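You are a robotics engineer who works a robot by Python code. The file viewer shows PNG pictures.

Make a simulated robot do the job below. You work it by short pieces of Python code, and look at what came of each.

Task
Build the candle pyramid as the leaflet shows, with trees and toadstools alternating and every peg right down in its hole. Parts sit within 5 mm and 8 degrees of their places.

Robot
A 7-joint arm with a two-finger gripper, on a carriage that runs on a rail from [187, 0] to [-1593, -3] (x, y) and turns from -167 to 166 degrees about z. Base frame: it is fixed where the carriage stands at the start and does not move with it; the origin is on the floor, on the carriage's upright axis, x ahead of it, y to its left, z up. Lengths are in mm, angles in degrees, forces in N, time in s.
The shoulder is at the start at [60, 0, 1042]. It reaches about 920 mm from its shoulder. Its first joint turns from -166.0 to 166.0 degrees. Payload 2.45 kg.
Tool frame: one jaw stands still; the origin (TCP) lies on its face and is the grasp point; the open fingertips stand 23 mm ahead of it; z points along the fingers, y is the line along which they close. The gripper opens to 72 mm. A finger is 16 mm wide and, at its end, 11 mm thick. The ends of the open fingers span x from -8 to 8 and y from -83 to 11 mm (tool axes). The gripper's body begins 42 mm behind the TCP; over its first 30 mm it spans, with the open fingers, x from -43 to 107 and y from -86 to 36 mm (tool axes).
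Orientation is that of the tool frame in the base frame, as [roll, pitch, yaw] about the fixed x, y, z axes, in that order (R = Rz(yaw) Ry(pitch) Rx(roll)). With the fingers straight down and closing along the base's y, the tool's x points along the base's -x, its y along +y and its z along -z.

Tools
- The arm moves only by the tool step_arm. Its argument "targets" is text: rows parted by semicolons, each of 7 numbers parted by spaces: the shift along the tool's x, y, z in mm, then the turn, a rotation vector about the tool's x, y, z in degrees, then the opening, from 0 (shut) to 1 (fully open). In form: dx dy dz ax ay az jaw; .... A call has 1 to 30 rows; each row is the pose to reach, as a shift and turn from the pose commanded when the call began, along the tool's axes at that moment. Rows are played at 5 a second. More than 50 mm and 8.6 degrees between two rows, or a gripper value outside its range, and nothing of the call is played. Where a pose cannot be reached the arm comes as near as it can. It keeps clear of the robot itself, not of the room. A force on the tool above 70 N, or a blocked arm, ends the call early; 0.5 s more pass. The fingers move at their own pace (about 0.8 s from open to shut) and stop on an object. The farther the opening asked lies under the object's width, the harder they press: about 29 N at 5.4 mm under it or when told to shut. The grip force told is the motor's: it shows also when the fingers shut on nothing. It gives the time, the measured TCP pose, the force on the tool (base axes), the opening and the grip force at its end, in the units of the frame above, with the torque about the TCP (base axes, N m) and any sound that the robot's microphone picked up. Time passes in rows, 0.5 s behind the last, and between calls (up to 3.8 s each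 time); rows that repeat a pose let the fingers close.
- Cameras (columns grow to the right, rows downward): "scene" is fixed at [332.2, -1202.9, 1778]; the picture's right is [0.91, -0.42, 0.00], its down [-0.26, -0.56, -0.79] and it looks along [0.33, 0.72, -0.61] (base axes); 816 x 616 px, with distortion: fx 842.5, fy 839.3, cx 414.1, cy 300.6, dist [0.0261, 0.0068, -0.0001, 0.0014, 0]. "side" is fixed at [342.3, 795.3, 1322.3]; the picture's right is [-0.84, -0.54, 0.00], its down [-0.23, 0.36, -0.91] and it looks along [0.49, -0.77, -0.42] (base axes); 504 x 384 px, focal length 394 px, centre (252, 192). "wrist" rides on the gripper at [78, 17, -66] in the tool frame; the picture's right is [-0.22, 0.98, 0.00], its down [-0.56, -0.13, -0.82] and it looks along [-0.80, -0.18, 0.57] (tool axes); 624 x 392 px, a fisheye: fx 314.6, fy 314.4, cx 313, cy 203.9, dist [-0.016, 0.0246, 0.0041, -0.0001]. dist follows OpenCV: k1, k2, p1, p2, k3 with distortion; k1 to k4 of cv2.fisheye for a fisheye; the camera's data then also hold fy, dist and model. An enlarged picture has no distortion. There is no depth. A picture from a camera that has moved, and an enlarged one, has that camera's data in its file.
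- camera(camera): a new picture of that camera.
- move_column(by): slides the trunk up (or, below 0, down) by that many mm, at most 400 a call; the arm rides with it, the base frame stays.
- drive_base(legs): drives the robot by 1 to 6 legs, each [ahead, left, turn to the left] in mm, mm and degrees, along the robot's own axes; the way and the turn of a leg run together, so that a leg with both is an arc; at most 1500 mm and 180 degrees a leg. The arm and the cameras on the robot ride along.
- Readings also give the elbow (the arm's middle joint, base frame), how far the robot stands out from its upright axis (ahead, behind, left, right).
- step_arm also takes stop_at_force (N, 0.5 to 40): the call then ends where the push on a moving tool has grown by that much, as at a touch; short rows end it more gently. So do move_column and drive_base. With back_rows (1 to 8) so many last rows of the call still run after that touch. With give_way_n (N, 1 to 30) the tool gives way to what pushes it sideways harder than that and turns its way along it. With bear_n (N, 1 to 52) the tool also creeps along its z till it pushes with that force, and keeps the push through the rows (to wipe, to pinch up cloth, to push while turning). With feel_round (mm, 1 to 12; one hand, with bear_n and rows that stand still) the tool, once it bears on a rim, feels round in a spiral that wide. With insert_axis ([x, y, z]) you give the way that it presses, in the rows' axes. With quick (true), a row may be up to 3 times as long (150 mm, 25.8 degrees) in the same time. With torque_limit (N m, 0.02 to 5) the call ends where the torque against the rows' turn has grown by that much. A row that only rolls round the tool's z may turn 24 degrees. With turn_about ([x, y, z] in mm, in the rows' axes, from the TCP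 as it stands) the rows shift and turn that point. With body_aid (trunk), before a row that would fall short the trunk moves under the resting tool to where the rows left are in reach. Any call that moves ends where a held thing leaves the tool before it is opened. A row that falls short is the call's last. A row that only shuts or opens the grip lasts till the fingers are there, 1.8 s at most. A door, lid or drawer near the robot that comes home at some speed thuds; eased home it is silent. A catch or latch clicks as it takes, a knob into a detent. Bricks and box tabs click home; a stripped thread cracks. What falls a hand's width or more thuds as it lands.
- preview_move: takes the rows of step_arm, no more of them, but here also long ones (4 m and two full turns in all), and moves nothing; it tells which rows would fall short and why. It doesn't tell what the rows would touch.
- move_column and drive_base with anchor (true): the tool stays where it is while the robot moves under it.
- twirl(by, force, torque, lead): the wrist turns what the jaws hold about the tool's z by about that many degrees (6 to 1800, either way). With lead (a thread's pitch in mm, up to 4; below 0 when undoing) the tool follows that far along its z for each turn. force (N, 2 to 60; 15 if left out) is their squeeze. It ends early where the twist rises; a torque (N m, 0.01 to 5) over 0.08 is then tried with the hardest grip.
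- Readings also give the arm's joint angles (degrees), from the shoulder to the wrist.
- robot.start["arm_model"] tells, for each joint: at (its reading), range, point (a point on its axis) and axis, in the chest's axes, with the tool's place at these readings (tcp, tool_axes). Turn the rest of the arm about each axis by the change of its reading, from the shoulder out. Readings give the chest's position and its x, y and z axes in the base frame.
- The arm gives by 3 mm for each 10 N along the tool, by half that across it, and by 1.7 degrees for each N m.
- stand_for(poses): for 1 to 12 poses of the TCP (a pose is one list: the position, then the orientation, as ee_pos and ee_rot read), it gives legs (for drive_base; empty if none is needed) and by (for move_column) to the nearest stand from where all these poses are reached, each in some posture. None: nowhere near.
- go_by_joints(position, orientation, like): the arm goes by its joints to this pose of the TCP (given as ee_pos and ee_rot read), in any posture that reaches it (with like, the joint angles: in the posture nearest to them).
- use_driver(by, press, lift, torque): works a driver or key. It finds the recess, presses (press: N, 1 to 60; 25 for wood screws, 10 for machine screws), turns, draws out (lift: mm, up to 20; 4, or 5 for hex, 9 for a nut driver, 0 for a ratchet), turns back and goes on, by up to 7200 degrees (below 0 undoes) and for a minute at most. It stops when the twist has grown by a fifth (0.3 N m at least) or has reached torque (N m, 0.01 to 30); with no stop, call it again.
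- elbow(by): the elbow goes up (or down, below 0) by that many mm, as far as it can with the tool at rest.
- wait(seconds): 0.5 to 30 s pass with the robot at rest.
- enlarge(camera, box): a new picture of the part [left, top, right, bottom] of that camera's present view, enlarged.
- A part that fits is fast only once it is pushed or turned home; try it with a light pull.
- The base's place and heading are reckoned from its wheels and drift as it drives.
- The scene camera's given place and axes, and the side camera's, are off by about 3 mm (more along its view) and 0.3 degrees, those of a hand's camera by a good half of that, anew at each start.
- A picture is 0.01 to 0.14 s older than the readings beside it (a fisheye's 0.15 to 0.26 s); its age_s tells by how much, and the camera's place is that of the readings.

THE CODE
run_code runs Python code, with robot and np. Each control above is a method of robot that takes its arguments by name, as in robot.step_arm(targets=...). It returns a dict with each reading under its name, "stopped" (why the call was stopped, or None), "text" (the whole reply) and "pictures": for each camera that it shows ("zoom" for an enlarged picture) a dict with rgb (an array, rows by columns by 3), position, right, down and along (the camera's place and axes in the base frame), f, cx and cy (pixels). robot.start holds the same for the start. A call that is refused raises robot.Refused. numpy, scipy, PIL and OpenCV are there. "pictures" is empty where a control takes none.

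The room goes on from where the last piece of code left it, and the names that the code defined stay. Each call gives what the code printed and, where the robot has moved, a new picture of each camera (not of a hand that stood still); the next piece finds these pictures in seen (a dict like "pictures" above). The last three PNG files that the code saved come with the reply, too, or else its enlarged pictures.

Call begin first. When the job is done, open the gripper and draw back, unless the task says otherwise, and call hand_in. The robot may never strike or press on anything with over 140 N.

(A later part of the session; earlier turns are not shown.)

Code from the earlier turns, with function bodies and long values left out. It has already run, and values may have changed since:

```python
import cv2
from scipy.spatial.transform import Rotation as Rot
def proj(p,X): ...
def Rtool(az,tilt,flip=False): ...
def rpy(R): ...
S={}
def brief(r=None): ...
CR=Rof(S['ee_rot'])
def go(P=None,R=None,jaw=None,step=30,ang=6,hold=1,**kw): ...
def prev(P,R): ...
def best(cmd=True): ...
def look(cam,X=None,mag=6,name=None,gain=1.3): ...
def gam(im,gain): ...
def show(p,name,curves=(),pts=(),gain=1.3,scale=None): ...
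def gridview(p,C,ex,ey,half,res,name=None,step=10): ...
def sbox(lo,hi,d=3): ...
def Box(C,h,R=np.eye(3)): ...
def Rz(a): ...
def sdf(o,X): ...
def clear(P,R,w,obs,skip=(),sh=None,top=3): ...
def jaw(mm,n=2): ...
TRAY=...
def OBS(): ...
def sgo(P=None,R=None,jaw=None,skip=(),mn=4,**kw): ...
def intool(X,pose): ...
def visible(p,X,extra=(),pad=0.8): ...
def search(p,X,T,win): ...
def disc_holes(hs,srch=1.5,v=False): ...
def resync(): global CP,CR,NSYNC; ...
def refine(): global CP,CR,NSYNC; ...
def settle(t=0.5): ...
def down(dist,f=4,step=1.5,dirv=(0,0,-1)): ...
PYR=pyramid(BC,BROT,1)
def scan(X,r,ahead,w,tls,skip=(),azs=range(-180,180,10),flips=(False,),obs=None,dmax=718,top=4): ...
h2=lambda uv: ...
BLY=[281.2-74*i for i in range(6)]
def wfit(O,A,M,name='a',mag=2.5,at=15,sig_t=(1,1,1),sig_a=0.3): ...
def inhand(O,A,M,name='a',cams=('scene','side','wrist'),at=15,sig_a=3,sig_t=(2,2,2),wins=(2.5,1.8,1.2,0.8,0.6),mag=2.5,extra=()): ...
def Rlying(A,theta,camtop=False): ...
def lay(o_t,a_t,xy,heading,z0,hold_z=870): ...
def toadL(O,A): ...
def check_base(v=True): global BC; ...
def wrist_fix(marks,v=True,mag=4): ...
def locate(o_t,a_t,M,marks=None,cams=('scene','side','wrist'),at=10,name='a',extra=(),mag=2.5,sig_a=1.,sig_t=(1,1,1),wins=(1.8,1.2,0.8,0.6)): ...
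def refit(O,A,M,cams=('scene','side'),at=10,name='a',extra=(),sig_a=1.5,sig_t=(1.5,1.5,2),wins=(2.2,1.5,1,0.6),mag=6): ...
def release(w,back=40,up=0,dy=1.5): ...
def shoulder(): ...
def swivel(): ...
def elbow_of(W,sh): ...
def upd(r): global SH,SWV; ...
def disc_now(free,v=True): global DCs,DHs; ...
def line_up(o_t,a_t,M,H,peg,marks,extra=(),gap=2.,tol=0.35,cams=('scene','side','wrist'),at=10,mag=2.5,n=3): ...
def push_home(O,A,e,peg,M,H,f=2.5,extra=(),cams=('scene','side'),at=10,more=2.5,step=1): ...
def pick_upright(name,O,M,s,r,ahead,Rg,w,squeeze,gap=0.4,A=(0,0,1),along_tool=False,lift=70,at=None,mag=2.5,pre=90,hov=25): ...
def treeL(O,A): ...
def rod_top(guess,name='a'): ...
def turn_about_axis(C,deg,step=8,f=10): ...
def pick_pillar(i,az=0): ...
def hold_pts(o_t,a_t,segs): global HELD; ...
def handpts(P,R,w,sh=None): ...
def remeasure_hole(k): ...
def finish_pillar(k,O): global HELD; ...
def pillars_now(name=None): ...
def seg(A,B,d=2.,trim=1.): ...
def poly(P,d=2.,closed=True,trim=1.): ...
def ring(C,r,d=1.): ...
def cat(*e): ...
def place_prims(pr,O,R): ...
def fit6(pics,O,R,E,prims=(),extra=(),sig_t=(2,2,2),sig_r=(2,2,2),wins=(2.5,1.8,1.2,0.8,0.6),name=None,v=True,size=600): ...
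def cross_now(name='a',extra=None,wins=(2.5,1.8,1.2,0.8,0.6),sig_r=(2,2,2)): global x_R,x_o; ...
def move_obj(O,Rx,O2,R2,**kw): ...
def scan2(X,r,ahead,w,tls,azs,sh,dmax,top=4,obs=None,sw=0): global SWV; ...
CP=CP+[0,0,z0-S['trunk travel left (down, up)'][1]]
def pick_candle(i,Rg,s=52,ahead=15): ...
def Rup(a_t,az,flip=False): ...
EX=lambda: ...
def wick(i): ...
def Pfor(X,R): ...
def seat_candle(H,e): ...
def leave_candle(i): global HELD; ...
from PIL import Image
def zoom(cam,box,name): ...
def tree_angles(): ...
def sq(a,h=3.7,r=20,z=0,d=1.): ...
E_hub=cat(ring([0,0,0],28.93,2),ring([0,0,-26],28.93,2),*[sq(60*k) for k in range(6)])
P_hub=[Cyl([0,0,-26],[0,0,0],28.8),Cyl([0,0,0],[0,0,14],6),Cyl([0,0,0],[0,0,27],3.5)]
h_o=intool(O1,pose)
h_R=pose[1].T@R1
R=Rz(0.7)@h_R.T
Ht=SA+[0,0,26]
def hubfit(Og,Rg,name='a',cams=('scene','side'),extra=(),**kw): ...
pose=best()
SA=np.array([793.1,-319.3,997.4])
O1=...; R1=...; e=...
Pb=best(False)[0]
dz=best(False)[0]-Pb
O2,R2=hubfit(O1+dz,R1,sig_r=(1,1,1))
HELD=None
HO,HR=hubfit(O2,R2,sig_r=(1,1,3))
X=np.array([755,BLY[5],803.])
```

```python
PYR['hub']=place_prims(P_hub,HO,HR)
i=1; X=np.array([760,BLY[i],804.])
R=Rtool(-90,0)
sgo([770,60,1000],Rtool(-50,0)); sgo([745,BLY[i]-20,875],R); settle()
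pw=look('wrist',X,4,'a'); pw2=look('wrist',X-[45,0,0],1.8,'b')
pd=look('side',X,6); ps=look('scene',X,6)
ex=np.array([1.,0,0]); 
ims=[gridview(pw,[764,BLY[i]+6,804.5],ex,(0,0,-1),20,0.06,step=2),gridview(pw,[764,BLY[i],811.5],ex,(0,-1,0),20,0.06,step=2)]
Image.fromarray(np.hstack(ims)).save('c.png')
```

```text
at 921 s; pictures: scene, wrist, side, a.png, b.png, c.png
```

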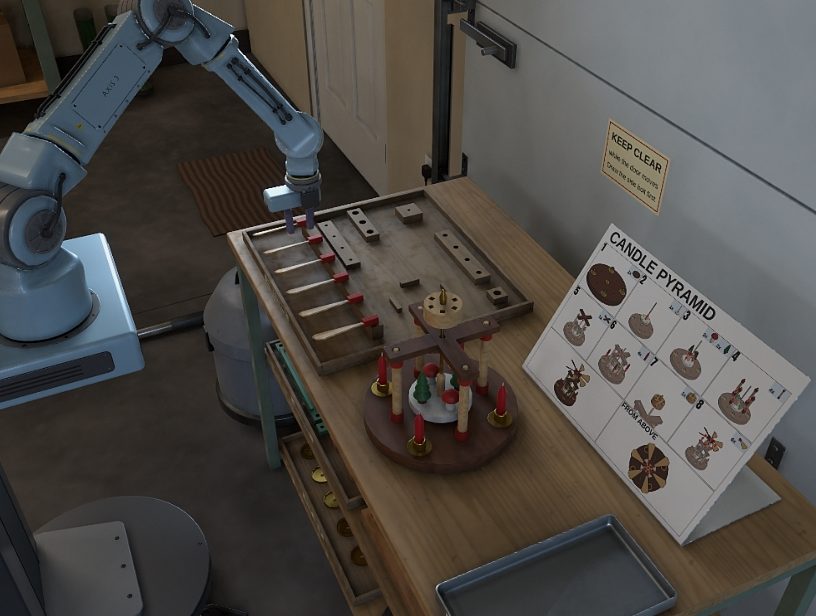

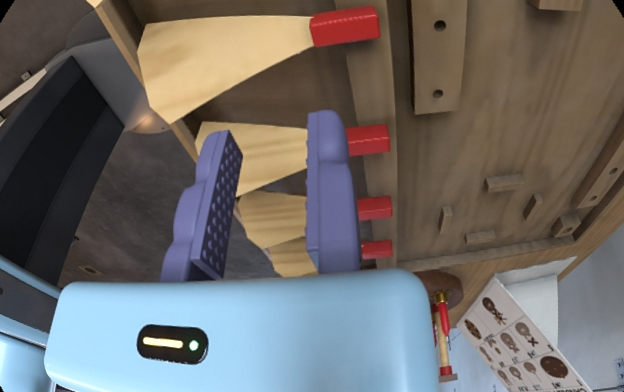

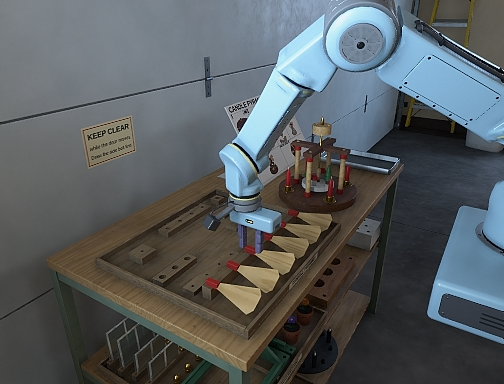

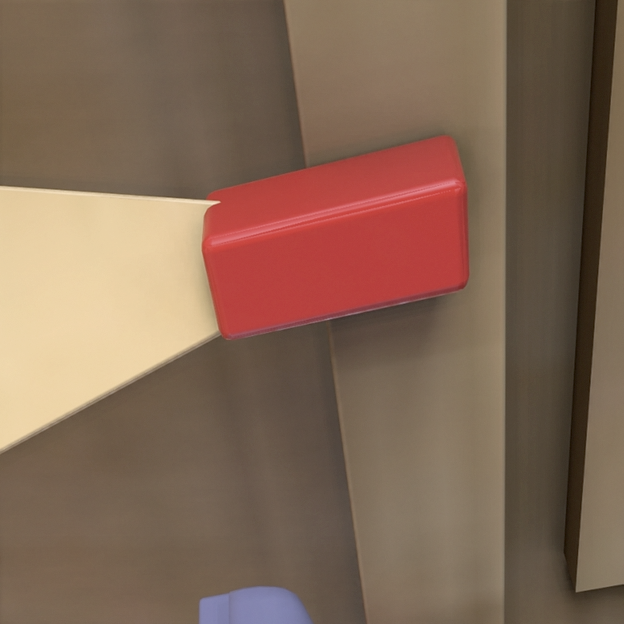

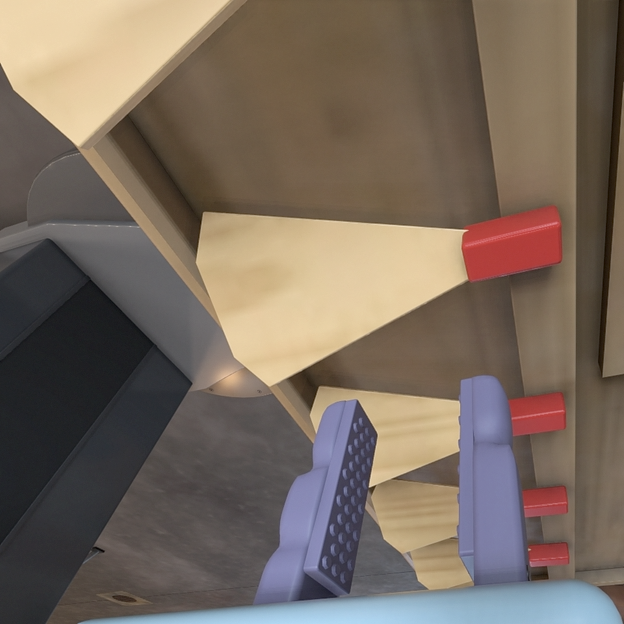

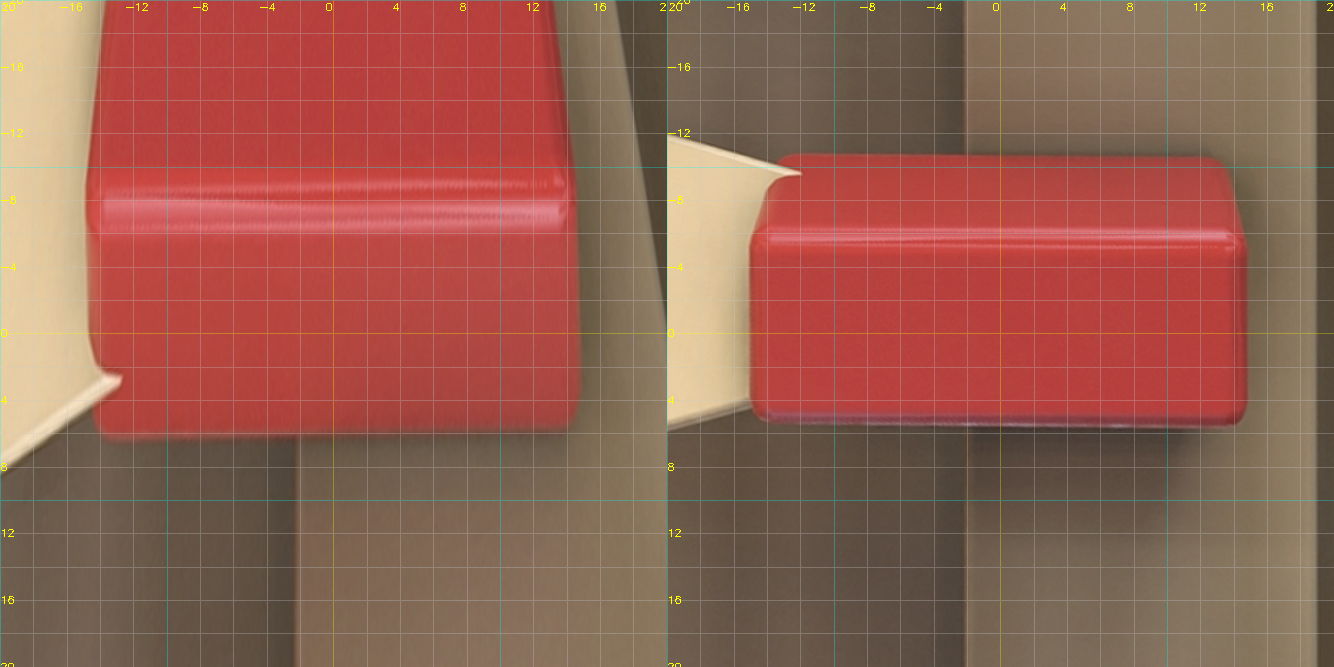

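```python
def Rx(a): return Rot.from_euler('x',a,degrees=True).as_matrix()
def Ry(a): return Rot.from_euler('y',a,degrees=True).as_matrix()
BO=np.array([773,BLY[1],797.7]); BR=Rz(180)@Ry(0.9)
V=BR@Rx(30); Cv=BO+BR@np.array([70,0,7])+1.2*V[:,2]
pd0=look('side',BO+[-60,74,5],4); 
ims=[gridview(pw2,Cv,V[:,0],V[:,1],55,0.15,step=5),gridview(pd0,Cv+[0,74,0],V[:,0],V[:,1],55,0.15,step=5)]
Image.fromarray(np.hstack(ims)).save('a.png')
ps=look('scene',[715,BLY[5],800],6)
C5=BO+[0,-4*74,0]+BR@np.array([70,0,7])
gridview(ps,C5,V[:,0],V[:,1],55,0.15,'b',step=5); show(ps,'c')
```

```text
at 921 s; pictures: a.png, b.png, c.png
```

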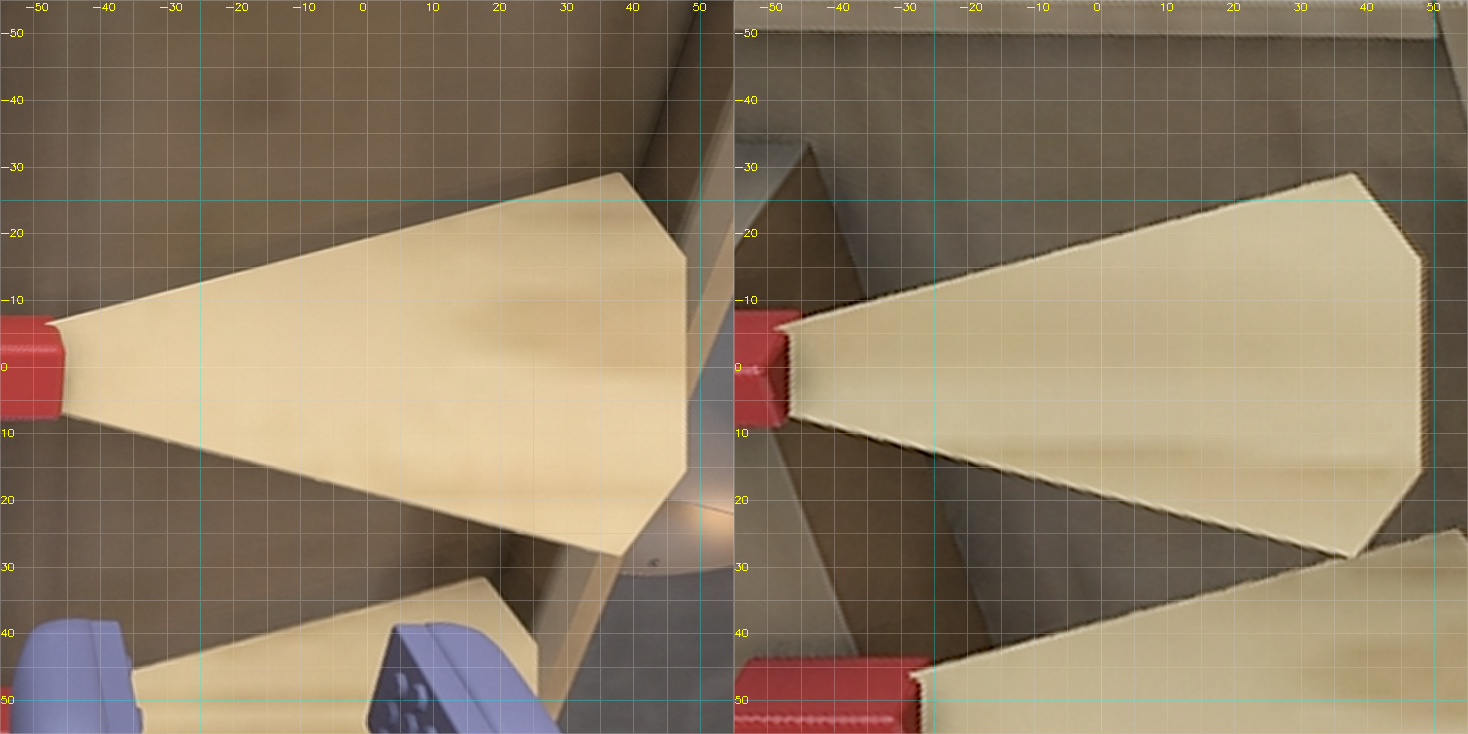

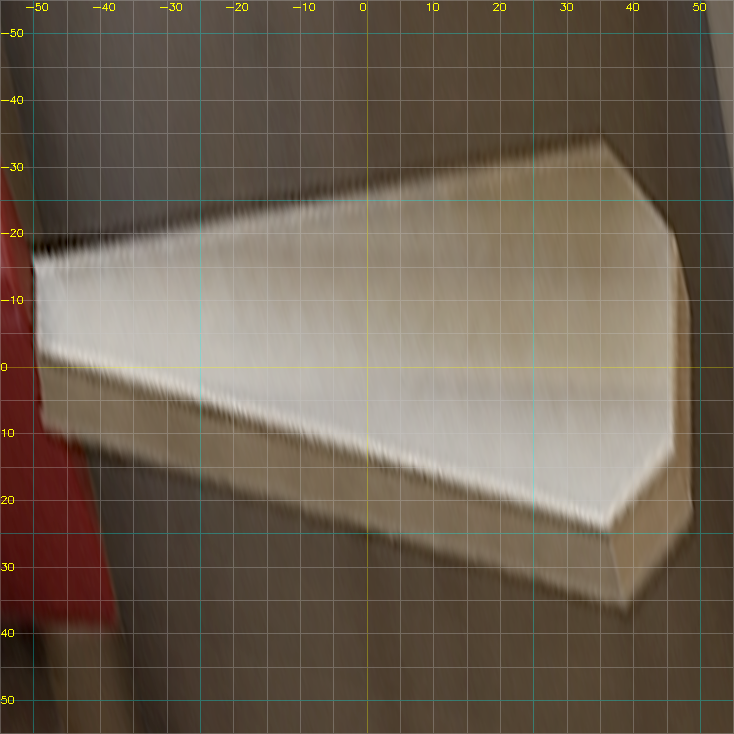

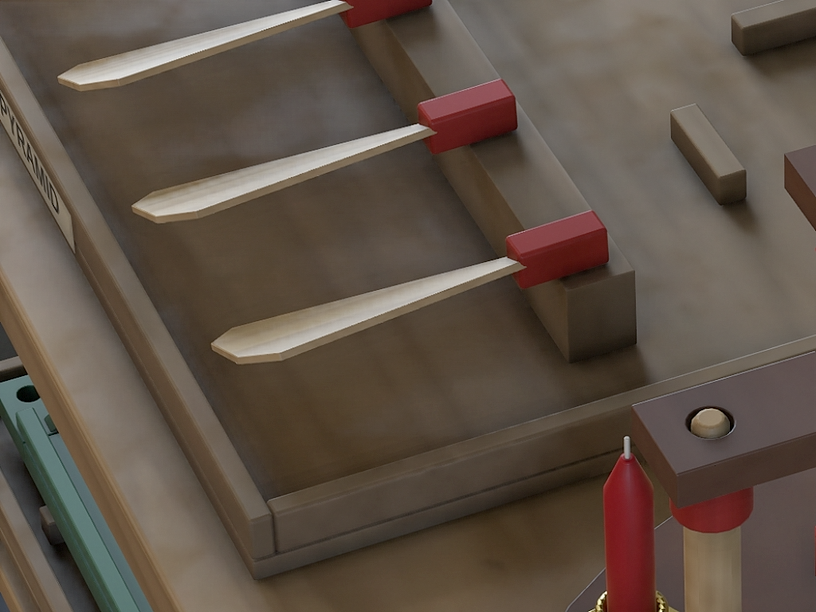

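```python
from matplotlib.path import Path as _Pth
```

```text
Traceback (most recent call last):
  File "code126", line 1, in <module>
    from matplotlib.path import Path as _Pth
ModuleNotFoundError: No module named 'matplotlib'
at 921 s; pictures: none, as the robot has not moved
```

```python
VANE=np.array([(22,-6.4),(108,-28.7),(118,-16),(118,16),(108,28.7),(22,6.4)]); VT=1.2; VM=Rx(30); V0=np.array([0,0,7.])
PEG=None   # (half width, straight length, total length, tip half width)
def box_sil(c,C,h,rho,d=1.5,skip_top=False):
    out=[]
    for a in range(3):
        b1,b2=(a+1)%3,(a+2)%3
        for s1 in(-1,1):
            for s2 in(-1,1):
                n1=np.eye(3)[b1]*s1; n2=np.eye(3)[b2]*s2; M=np.array(C,float)+n1*(h[b1]-rho)+n2*(h[b2]-rho); v=c-M; v/=np.linalg.norm(v)
                if (n1@v)*(n2@v)<0:
                    n=n1*abs(n2@v)+n2*abs(n1@v); n/=np.linalg.norm(n); t=np.eye(3)[a]*(h[a]-rho)
                    out.append(seg(M+rho*n-t,M+rho*n+t,d,0.5))
    return out
def vane_hit(X,c):
    Xl=(X-V0)@VM; cl=(c-V0)@VM; hit=np.zeros(len(X),bool)
    for z in(-VT,0,VT):
        t=(z-Xl[:,2])/(cl[2]-Xl[:,2]); Y=Xl+(cl-Xl)*t[:,None]
        hw=np.interp(Y[:,0],[22,108,118],[6.4,28.7,16]); hit|=(t>0)&(t<1)&(Y[:,0]>22)&(Y[:,0]<118.5)&(np.abs(Y[:,1])<hw+0.5)
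    return hit
def E_blade(c,peg=True):
    e=box_sil(c,[9,0,7],[15,6,7],1.2)
    if peg and PEG:
        hw,L1,L2,ht=PEG; cs=[(-1,-1),(1,-1),(1,1),(-1,1)]
        for k,(sx,sy) in enumerate(cs):
            v=c-np.array([sx*hw,sy*hw,-5]); 
            if (sx*v[0])*(sy*v[1])<0: e.append(seg([sx*hw,sy*hw,0],[sx*hw,sy*hw,-L1],0.7,0.4))
            tx,ty=cs[(k+1)%4]; m=np.array([sx+tx,sy+ty,0])/2; nb=m*(L2-L1)+np.array([0,0,-(hw-ht)])
            if m@v>0:
                if nb@v<0: e.append(seg([sx*hw,sy*hw,-L1],[tx*hw,ty*hw,-L1],0.7,0.5))
                elif v[2]>0: e.append(seg([sx*ht,sy*ht,-L2],[tx*ht,ty*ht,-L2],0.7,0.5))
    X,T=cat(*e); m=~vane_hit(X,c); e=[(X[m],T[m])]
    for k in range(5):
        A,B=VANE[k],VANE[k+1]; t=(B-A)/np.linalg.norm(B-A); mo=VM@np.array([t[1],-t[0],0])
        for s in(-1,1):
            A3=V0+VM@np.r_[A,s*VT]; B3=V0+VM@np.r_[B,s*VT]; v=c-(A3+B3)/2
            if (s*VM[:,2]@v)*(mo@v)<0: e.append(seg(A3,B3,2.5,2))
    X,T=cat(*e); m=X[:,0]<24.01; m|=X[:,0]>26
    return X[m],T[m]
P_blk=[Box([9,0,7],[14.3,5.3,6.3])]
def blade_prims(O,R):
    pr=[Box([9,0,7],[15,6,7])]+[Box([(a+b)/2,0,7],[(b-a)/2,np.interp(min(b,108),[22,108],[6.4,28.7]),1.3],VM) for a,b in((24,36),(36,54),(54,80),(80,118))]
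    return place_prims(pr,np.array(O,float),R)
def fit6f(pics,O,R,Ef,prims=(),extra=(),sig_t=(2,2,2),sig_r=(2,2,2),wins=(1.8,1.2,0.8,0.6),name=None,v=True,size=600,near=None):
    O=np.array(O,float); O0,R0=O.copy(),R.copy()
    def vis(p,O,R):
        E=Ef(R.T@(p['position']-O)); X=O+E[0]@R.T; m=visible(p,X,extra)
        d=p['position']-X; d/=np.linalg.norm(d,axis=1)[:,None]; t=np.r_[np.arange(0.6,12,0.6),np.arange(12,60,2)]; Y=X[:,None]+d[:,None]*t[None,:,None]
        for q in place_prims(prims,O,R): m&=sdf(q,Y.reshape(-1,3)).reshape(Y.shape[:2]).min(1)>-0.12
        return X,m,E
    for win in wins:
        dat=[]
        for p in pics:
            X,m,E=vis(p,O,R)
            if m.sum()>2: dat.append((p,X[m])+search(p,X[m],E[1][m]@R.T,win))
        mv=lambda x:Rot.from_rotvec(np.radians(x[3:])).as_matrix()
        res=lambda x:np.concatenate([((proj(p,O+x[:3]+(X-O)@mv(x).T)-q)*nn).sum(1)/sc*w/0.25 for p,X,q,nn,sc,w in dat])
        pri=lambda x:np.r_[(O+x[:3]-O0)/sig_t,Rot.from_matrix(mv(x)@R@R0.T).as_rotvec(degrees=True)/sig_r]
        x=np.zeros(6); I=np.eye(6)*1e-3
        for it in range(4):
            r=res(x); J=np.stack([(res(x+I[k])-r)/1e-3 for k in range(6)],1); pr=pri(x); Jp=np.stack([(pri(x+I[k])-pr)/1e-3 for k in range(6)],1)
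            w=1/(1+(r/(win*1.6))**2)/4; Hs=J.T@(J*w[:,None])+Jp.T@Jp; x=x-np.linalg.solve(Hs,J.T@(r*w)+Jp.T@pr)
        R=mv(x)@R; O=O+x[:3]
    if v: print('fit6 O',O,'rpy',rpy(R),'d',O-O0,'sd',np.sqrt(np.diag(np.linalg.inv(Hs))),'n',[len(d[1]) for d in dat],'med',round(float(np.median(np.abs(r))*0.25),2))
    if name:
        ims=[]
        for p in pics:
            X,m,E=vis(p,O,R); uv=proj(p,X); u2=uv if near is None else uv[np.linalg.norm(E[0],axis=1)<near]
            uvc=np.clip(u2,0,[p['rgb'].shape[1],p['rgb'].shape[0]]); c=(uvc.min(0)+uvc.max(0))/2; h=max((uvc.max(0)-uvc.min(0)).max()*0.6,20); s=size/(2*h)
            M=np.array([[s,0,size/2-s*c[0]],[0,s,size/2-s*c[1]]]); im=cv2.warpAffine(gam(p['rgb'],1.3),M,(size,size),flags=cv2.INTER_CUBIC)
            for q in uv[m]@M[:,:2].T+M[:,2]: cv2.circle(im,(int(np.clip(q[0],-1e4,1e4)*16),int(np.clip(q[1],-1e4,1e4)*16)),12,(0,255,255),-1,cv2.LINE_AA,4)
            ims.append(im)
        Image.fromarray(np.hstack(ims)).save(name+'.png')
    return O,R
BP={}
for i in (5,4):
    O=np.array([773,BLY[i],797.7]); pics=[look(c,O+[-50,0,5],6) for c in ('scene','side')]
    BP[i]=fit6f(pics,O,BR,lambda c:E_blade(c,False),P_blk,extra=[o for k,v_ in TRAY.items() if k.startswith('B') and k!='B%d'%i for o in v_],name='a' if i==5 else None)
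O=np.array([773,BLY[1],797.7]); BP[1]=fit6f([pw,pw2],O,BR,lambda c:E_blade(c,False),P_blk,name='b')
```

```text
fit6 O [773.95 -88.67 798.62] rpy [  -0.1     1.46 -179.87] d [0.95 0.13 0.92] sd [0.08 0.12 0.09 0.17 0.08 0.11] n [152, 121] med 0.11
fit6 O [773.96 -14.67 798.65] rpy [  -0.1     1.52 -179.87] d [0.96 0.13 0.95] sd [0.1  0.15 0.11 0.17 0.1  0.13] n [152, 88] med 0.1
fit6 O [773.08 207.17 797.47] rpy [  0.37   0.92 179.72] d [ 0.08 -0.03 -0.23] sd [0.07 0.22 0.54 0.52 0.28 0.13] n [153, 153] med 0.05
at 921 s; pictures: a.png, b.png
```

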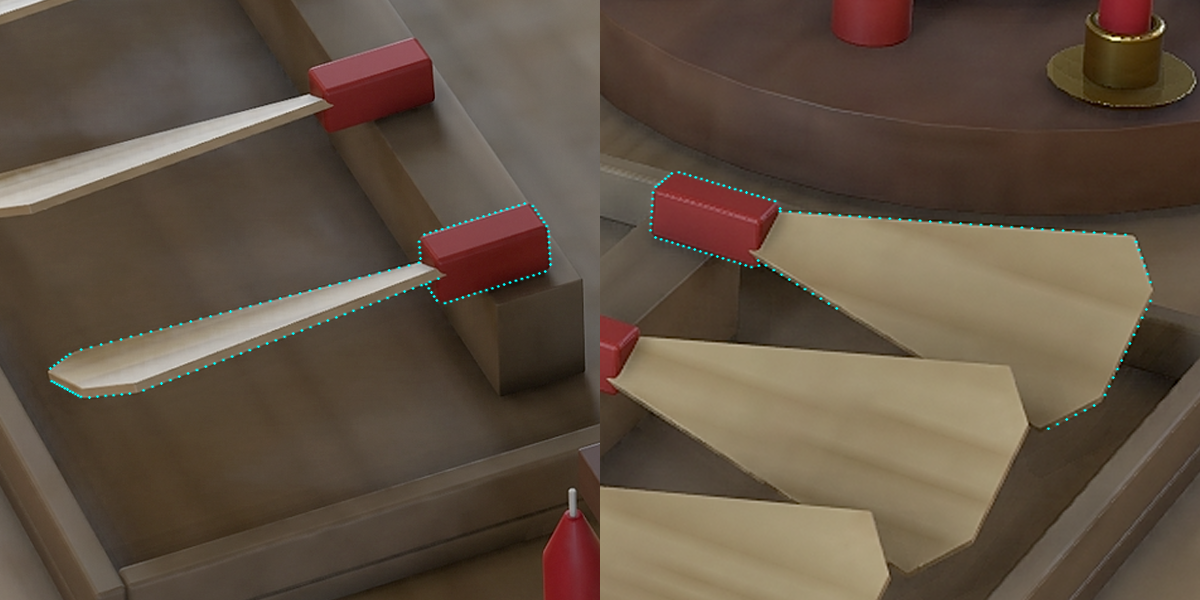

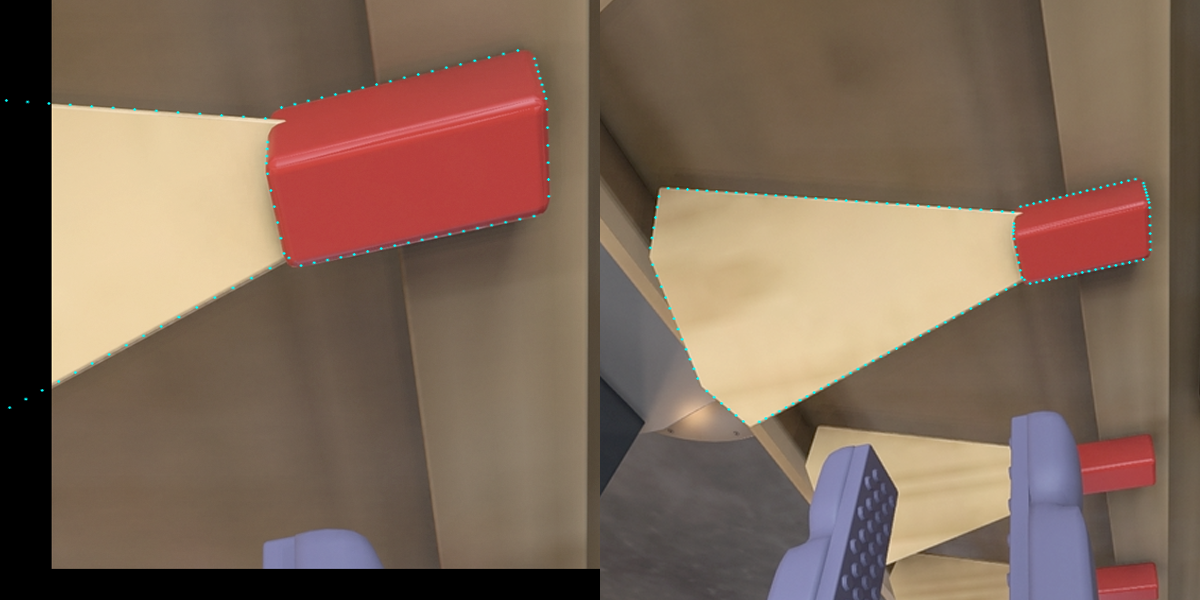

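```python
for i in range(6):
    BP[i]=(np.array([773.9,BLY[i]+0.1,798.6]),Rz(180.1)@Ry(1.5)); TRAY['B%d'%i]=blade_prims(*BP[i])
def yaw_of(R): return np.degrees(np.arctan2(-R[1,0],-R[0,0]))
def swing(P,az0,az1,Rend=None,jaw=None,seg_deg=80):
    n=max(1,int(np.ceil(abs(az1-az0)/seg_deg))); P0=CP.copy(); P=np.array(P,float)
    for k in range(1,n+1):
        R=Rtool(az0+(az1-az0)*k/n,0) if (k<n or Rend is None) else Rend
        sgo(P0+(P-P0)*k/n,R,jaw=jaw,ang=7)
    print(S['joint angles'],S['elbow'])
def grasp_pose(O,Rb,inner=True,gx=12.5,gap=0):
    Rl=Rtool(0 if inner else 180,0); return O+Rb@(np.array([gx,0,25.5])+(6+gap)*Rl[:,1]),Rb@Rl
Pg,Rg=grasp_pose(*BP[1])
print(clear(Pg+2.5*Rg[:,1],Rg,20,OBS(),('B1',)))
sgo(CP+[0,0,50])
swing(Pg+[0,0,90],-90,120,jaw=20/72)
print(prev(Pg+[0,0,60],Rg))
```

```text
(558, [(3.2, 'fix', 'racks'), (3.2, 'mov', 'racks'), (32.5, 'fix', 'trayfloor')])
[-7.4, 52.2, 21.4, 94.4, -38.9, 45.0, -89.0] [581.6, 58.1, 1327.2]
every row is in reach
at 931 s; pictures: scene, wrist, side
```

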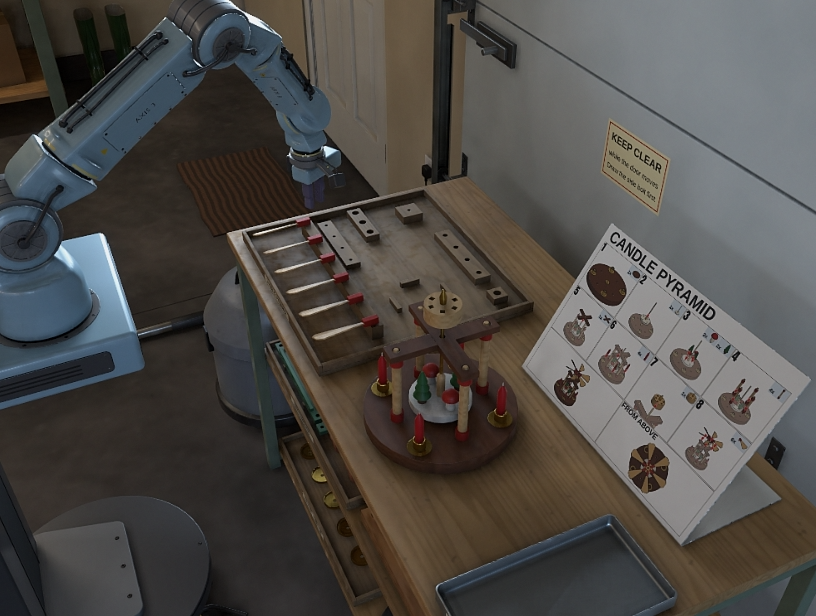

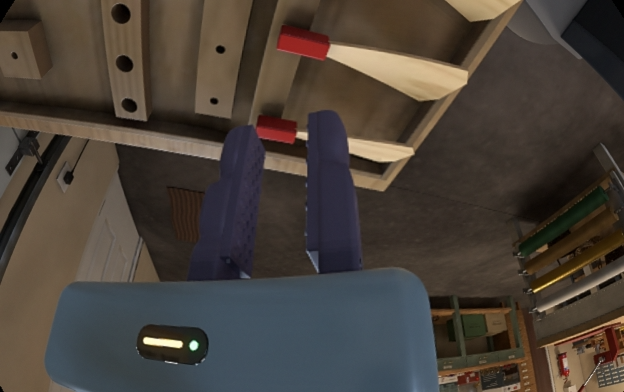

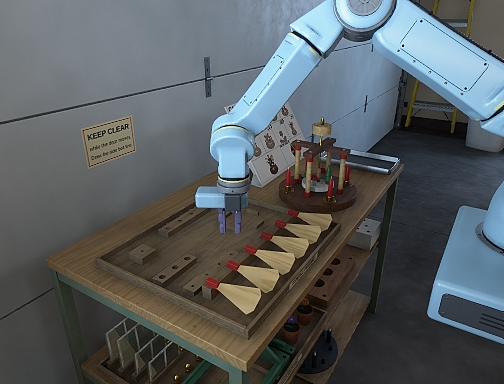

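```python
EBn=lambda c:E_blade(c,False)
def approach_blade(i,inner=True):
    name='B%d'%i; O,Rb=BP[i]; Pg,Rg=grasp_pose(O,Rb,inner); y=Rg[:,1]
    sgo(Pg+3*y+[0,0,55],Rg,jaw=20/72); sgo(Pg+3*y+[0,0,20],step=12); settle()
    pw=look('wrist',O+Rb@[20,0,7],2.5); O1,R1=fit6f([pw],O,Rb,EBn,P_blk,sig_t=(1,1,1),sig_r=(0.5,0.5,1)); ct=intool(O1+R1@[12.5,0,2.5],pw['pose']); print('  in tool',ct)
    if np.linalg.norm(ct-[0,-9,43])>3: raise Exception('unexpected')
    sgo(CP+CR@(ct-[0,-9,23]),step=5,skip=(name,),mn=1.2); settle()
    pw=look('wrist',O+Rb@[20,0,7],2.5); O1,R1=fit6f([pw],O,Rb,EBn,P_blk,sig_t=(1,1,1),sig_r=(0.5,0.5,1),name='a'); ct=intool(O1+R1@[12.5,0,2.5],pw['pose']); print('  in tool',ct,S['joint angles'],S['elbow'])
    return ct,intool(O1,pw['pose']),pw['pose'][1].T@R1
ct,b_o,b_R=approach_blade(1)
look('side',BP[1][0],6,'b')
```

```text
fit6 O [773.28 207.96 798.42] rpy [  -0.2     1.67 -179.9 ] d [-0.62  0.66 -0.18] sd [0.37 0.18 0.58 0.28 0.27 0.1 ] n [93] med 0.04
  in tool [-1.84 -9.25 42.5 ]
fit6 O [772.89 208.46 798.29] rpy [  -0.17    1.73 -179.83] d [-1.01  1.16 -0.31] sd [0.42 0.21 0.54 0.37 0.24 0.12] n [85] med 0.04
  in tool [-0.05 -9.42 23.42] [-4.0, 63.2, 26.6, 94.0, -58.0, 38.6, -131.2] [620.0, 41.1, 1257.7]
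at 937 s; pictures: scene, wrist, side, a.png, b.png
```

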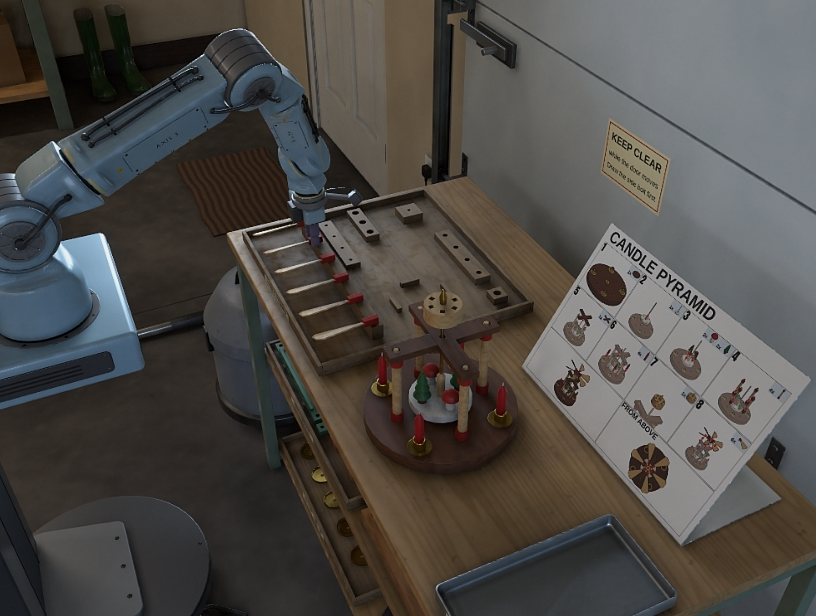

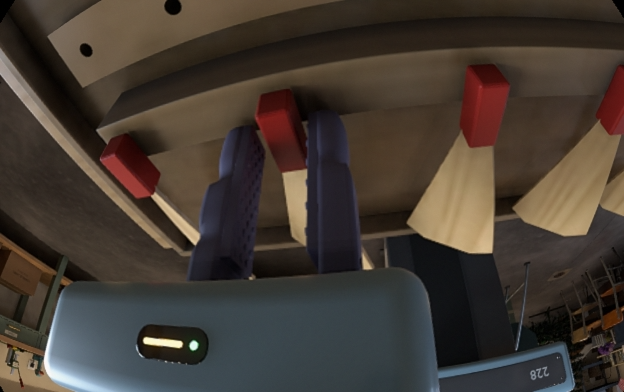

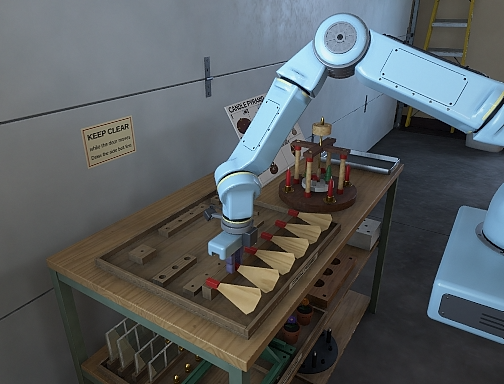

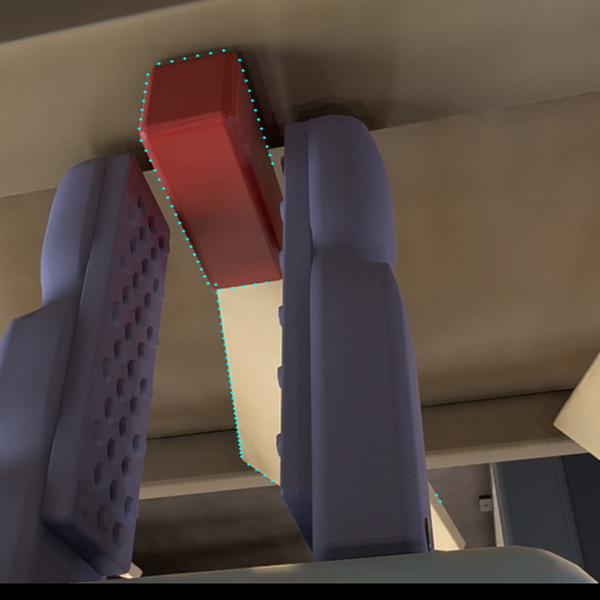

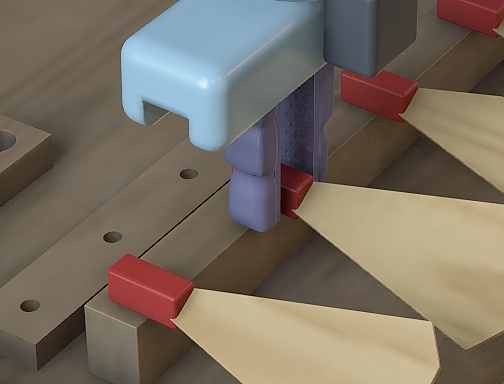

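```python
def blade_held(b_o,b_R):
    global HELD
    pts=[sbox([-6,-6,0],[24,6,14],3),sbox([-3.5,-3.5,-(PEG[2] if PEG else 18)],[3.5,3.5,0],3)]
    for x in np.linspace(24,118,25):
        hw=np.interp(x,[22,108,118],[6.4,28.7,16]); pts.append(V0+np.array([[x,y,0] for y in np.linspace(-hw,hw,int(hw/2)+2)])@VM.T)
    HELD=b_o+np.vstack(pts)@b_R.T
def lift_blade(i,ct,b_o,b_R):
    go(CP+(ct[1]+6.1)*CR[:,1]); settle(); jaw(7,3); brief()
    if S['grip_force']<10 or S['gripper_width']<8: raise Exception('no grip')
    TRAY.pop('B%d'%i); b_o=b_o.copy(); b_o[1]=-5.8
    r=down(24,6,step=1.5,dirv=(0,0,1))
    if r['stopped']: raise Exception('stuck')
    go(CP+[0,0,70],step=15); settle(); blade_held(b_o,b_R); return b_o
b_o=lift_blade(1,ct,b_o,b_R)
pose=best(); Og=pose[0]+pose[1]@b_o; Rg=pose[1]@b_R
pics=[look(c,Og+Rg@[40,0,0],6) for c in ('scene','side')]; pw=look('wrist',Og,3,'b')
O1,R1=fit6f(pics,Og,Rg,EBn,P_blk,name='a')
O2,R2=fit6f([pw],Og,Rg,EBn,P_blk,sig_t=(1,0.5,1),sig_r=(1,1,1))
print(intool(O1,pose),intool(O2,pw['pose']))
ims=[gridview(pics[0],O1+R1@[0,3.3,-8],R1[:,0],-R1[:,2],14,0.05,step=2),gridview(pics[1],O1+R1@[0,-3.3,-8],R1[:,0],-R1[:,2],14,0.05,step=2),gridview(pw,O2+R2@[-3.3,0,-8],R2[:,1],-R2[:,2],14,0.05,step=2)]
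Image.fromarray(np.hstack(ims)).save('c.png')
```

```text
t 939.6 pos [759.1 201.2 823.7] rot [179.8  -1.7   0.1] F [-0.3  0.7  0.2] M [-0.01  0.02  0.01] w 10.9 g 21.8 stop None
went 23.4 F [-0.3, -0.5, 0.1] stop None
fit6 O [773.04 206.92 892.09] rpy [  -0.03    1.38 -179.79] d [ 0.75 -0.95  0.65] sd [0.09 0.19 0.13 0.16 0.09 0.15] n [125, 97] med 0.06
fit6 O [772.25 208.21 891.41] rpy [   0.02    1.93 -179.95] d [-0.04  0.34 -0.03] sd [0.44 0.21 0.62 0.84 0.88 0.25] n [63] med 0.0
[13.22 -4.85 25.29] [12.41 -6.14 25.94]
at 945 s; pictures: scene, wrist, side, b.png, a.png, c.png
```

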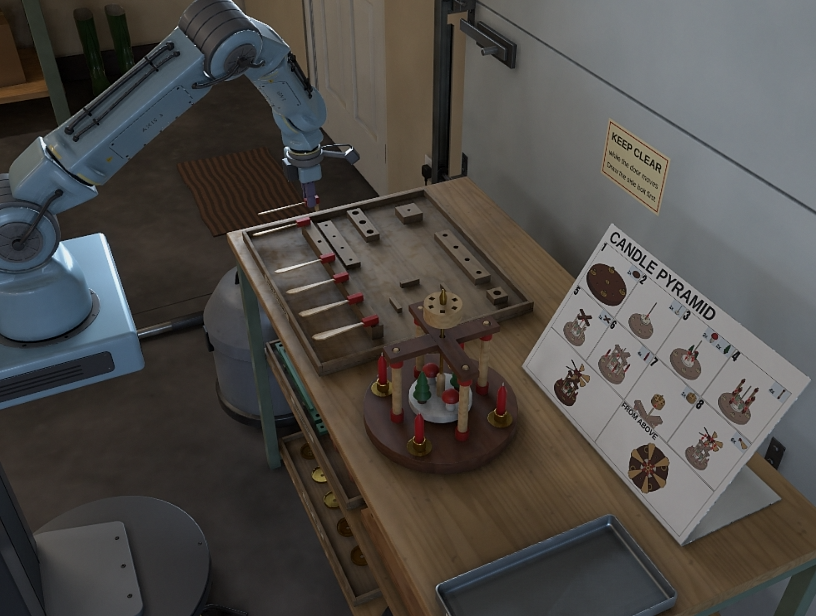

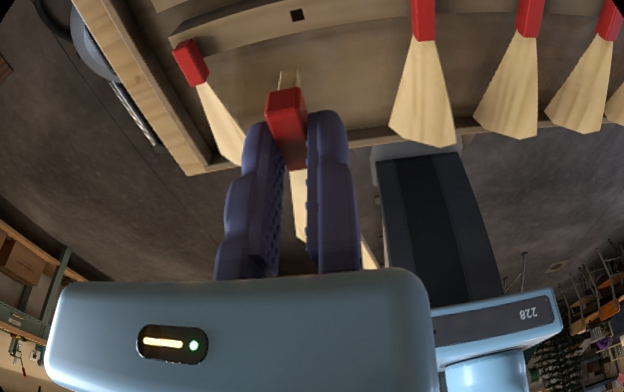

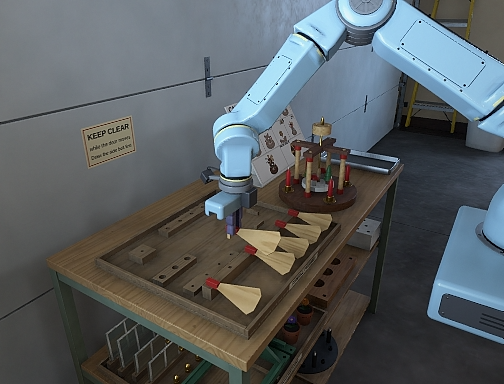

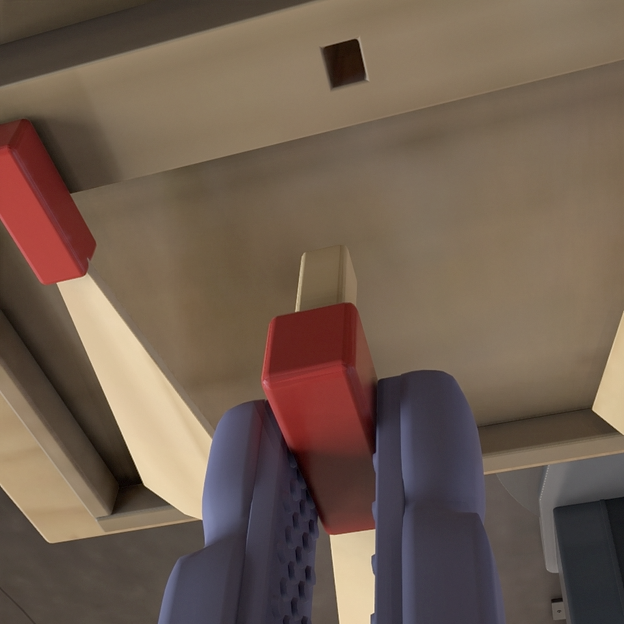

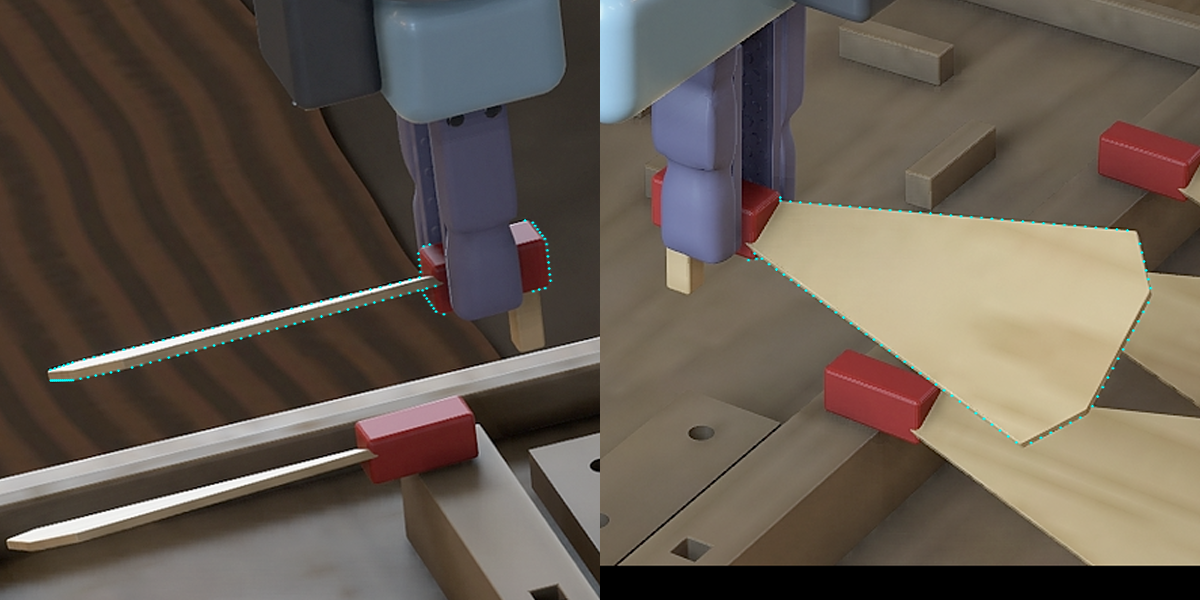

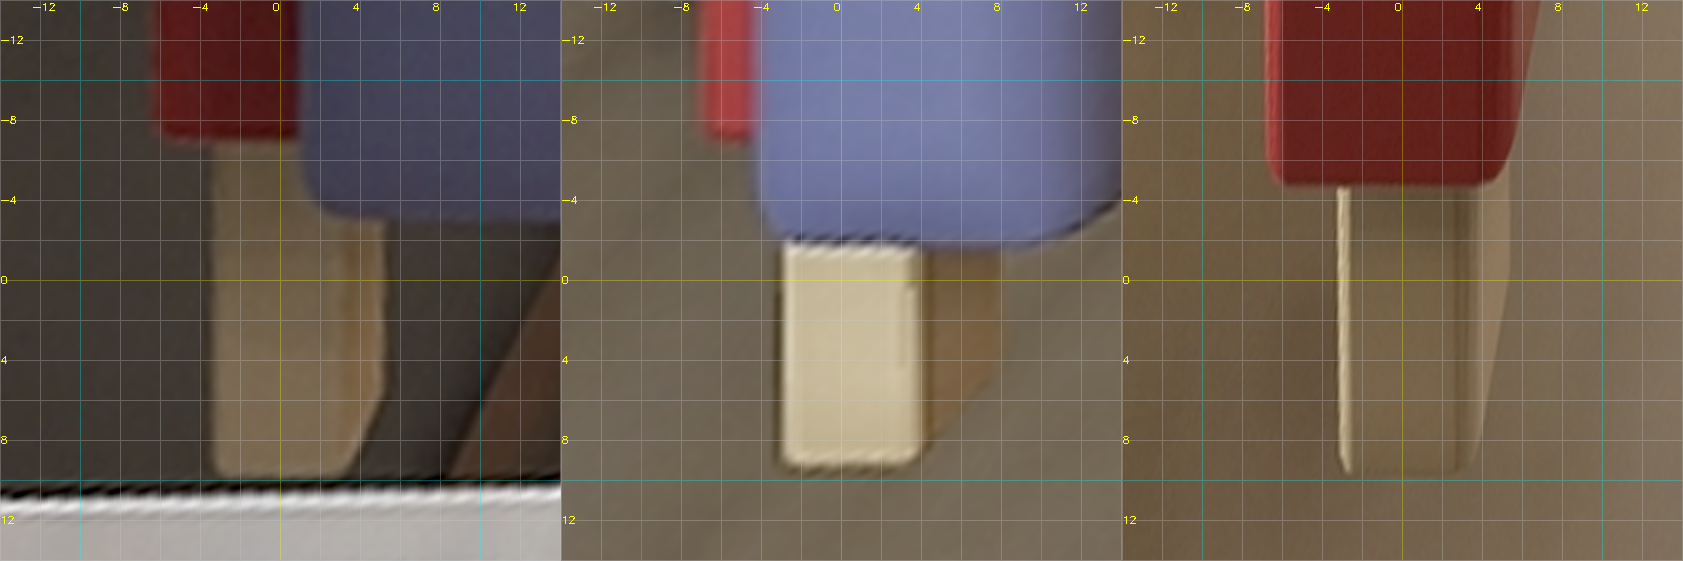

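```python
PEG=(3.5,17,18,3)
def E_blade(c,peg=True):
    e=box_sil(c,[9,0,7],[15,6,7],1.2)
    if peg: e+=[(X[X[:,2]<-0.5],T[X[:,2]<-0.5]) for X,T in box_sil(c,[0,0,-7],[3.5,3.5,11],0.8,0.5)]
    X,T=cat(*e); m=~vane_hit(X,c); e=[(X[m],T[m])]
    for k in range(5):
        A,B=VANE[k],VANE[k+1]; t=(B-A)/np.linalg.norm(B-A); mo=VM@np.array([t[1],-t[0],0])
        for s in(-1,1):
            A3=V0+VM@np.r_[A,s*VT]; B3=V0+VM@np.r_[B,s*VT]; v=c-(A3+B3)/2
            if (s*VM[:,2]@v)*(mo@v)<0: e.append(seg(A3,B3,2.5,2))
    X,T=cat(*e); m=X[:,0]<24.01; m|=X[:,0]>26
    return X[m],T[m]
P_blk2=P_blk+[Box([0,0,-9],[3,3,8.5])]
def blade_inhand(b_o,b_R,name='a'):
    pose=best(); Og=pose[0]+pose[1]@b_o; Rg=pose[1]@b_R
    pics=[look(c,Og+Rg@[40,0,0],6) for c in ('scene','side')]; pw=look('wrist',Og,3)
    O1,R1=fit6f(pics,Og,Rg,E_blade,P_blk2,v=False)
    O2,R2=fit6f([pw],Og,R1,E_blade,P_blk2,sig_t=(1,0.5,1),sig_r=(0.2,0.2,0.2),v=False)
    pw['position']=pw['position']+O1-O2
    O3,R3=fit6f(pics+[pw],O1,R1,E_blade,P_blk2,name=name,near=25,wins=(0.8,0.6,0.4))
    b_o=intool(O2,pw['pose']); b_R=pose[1].T@R3; print('  b_o',b_o,'rpy',rpy(b_R)); blade_held(b_o,b_R); return b_o,b_R
b_o,b_R=blade_inhand(b_o,b_R)
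```

```text
fit6 O [772.98 206.63 892.26] rpy [  0.05   1.5  179.98] d [-0.01  0.01  0.04] sd [0.06 0.06 0.09 0.15 0.07 0.08] n [187, 127, 138] med 0.07
  b_o [12.51 -6.04 25.81] rpy [ 179.9     0.2  -179.84]
at 945 s; pictures: a.png
```

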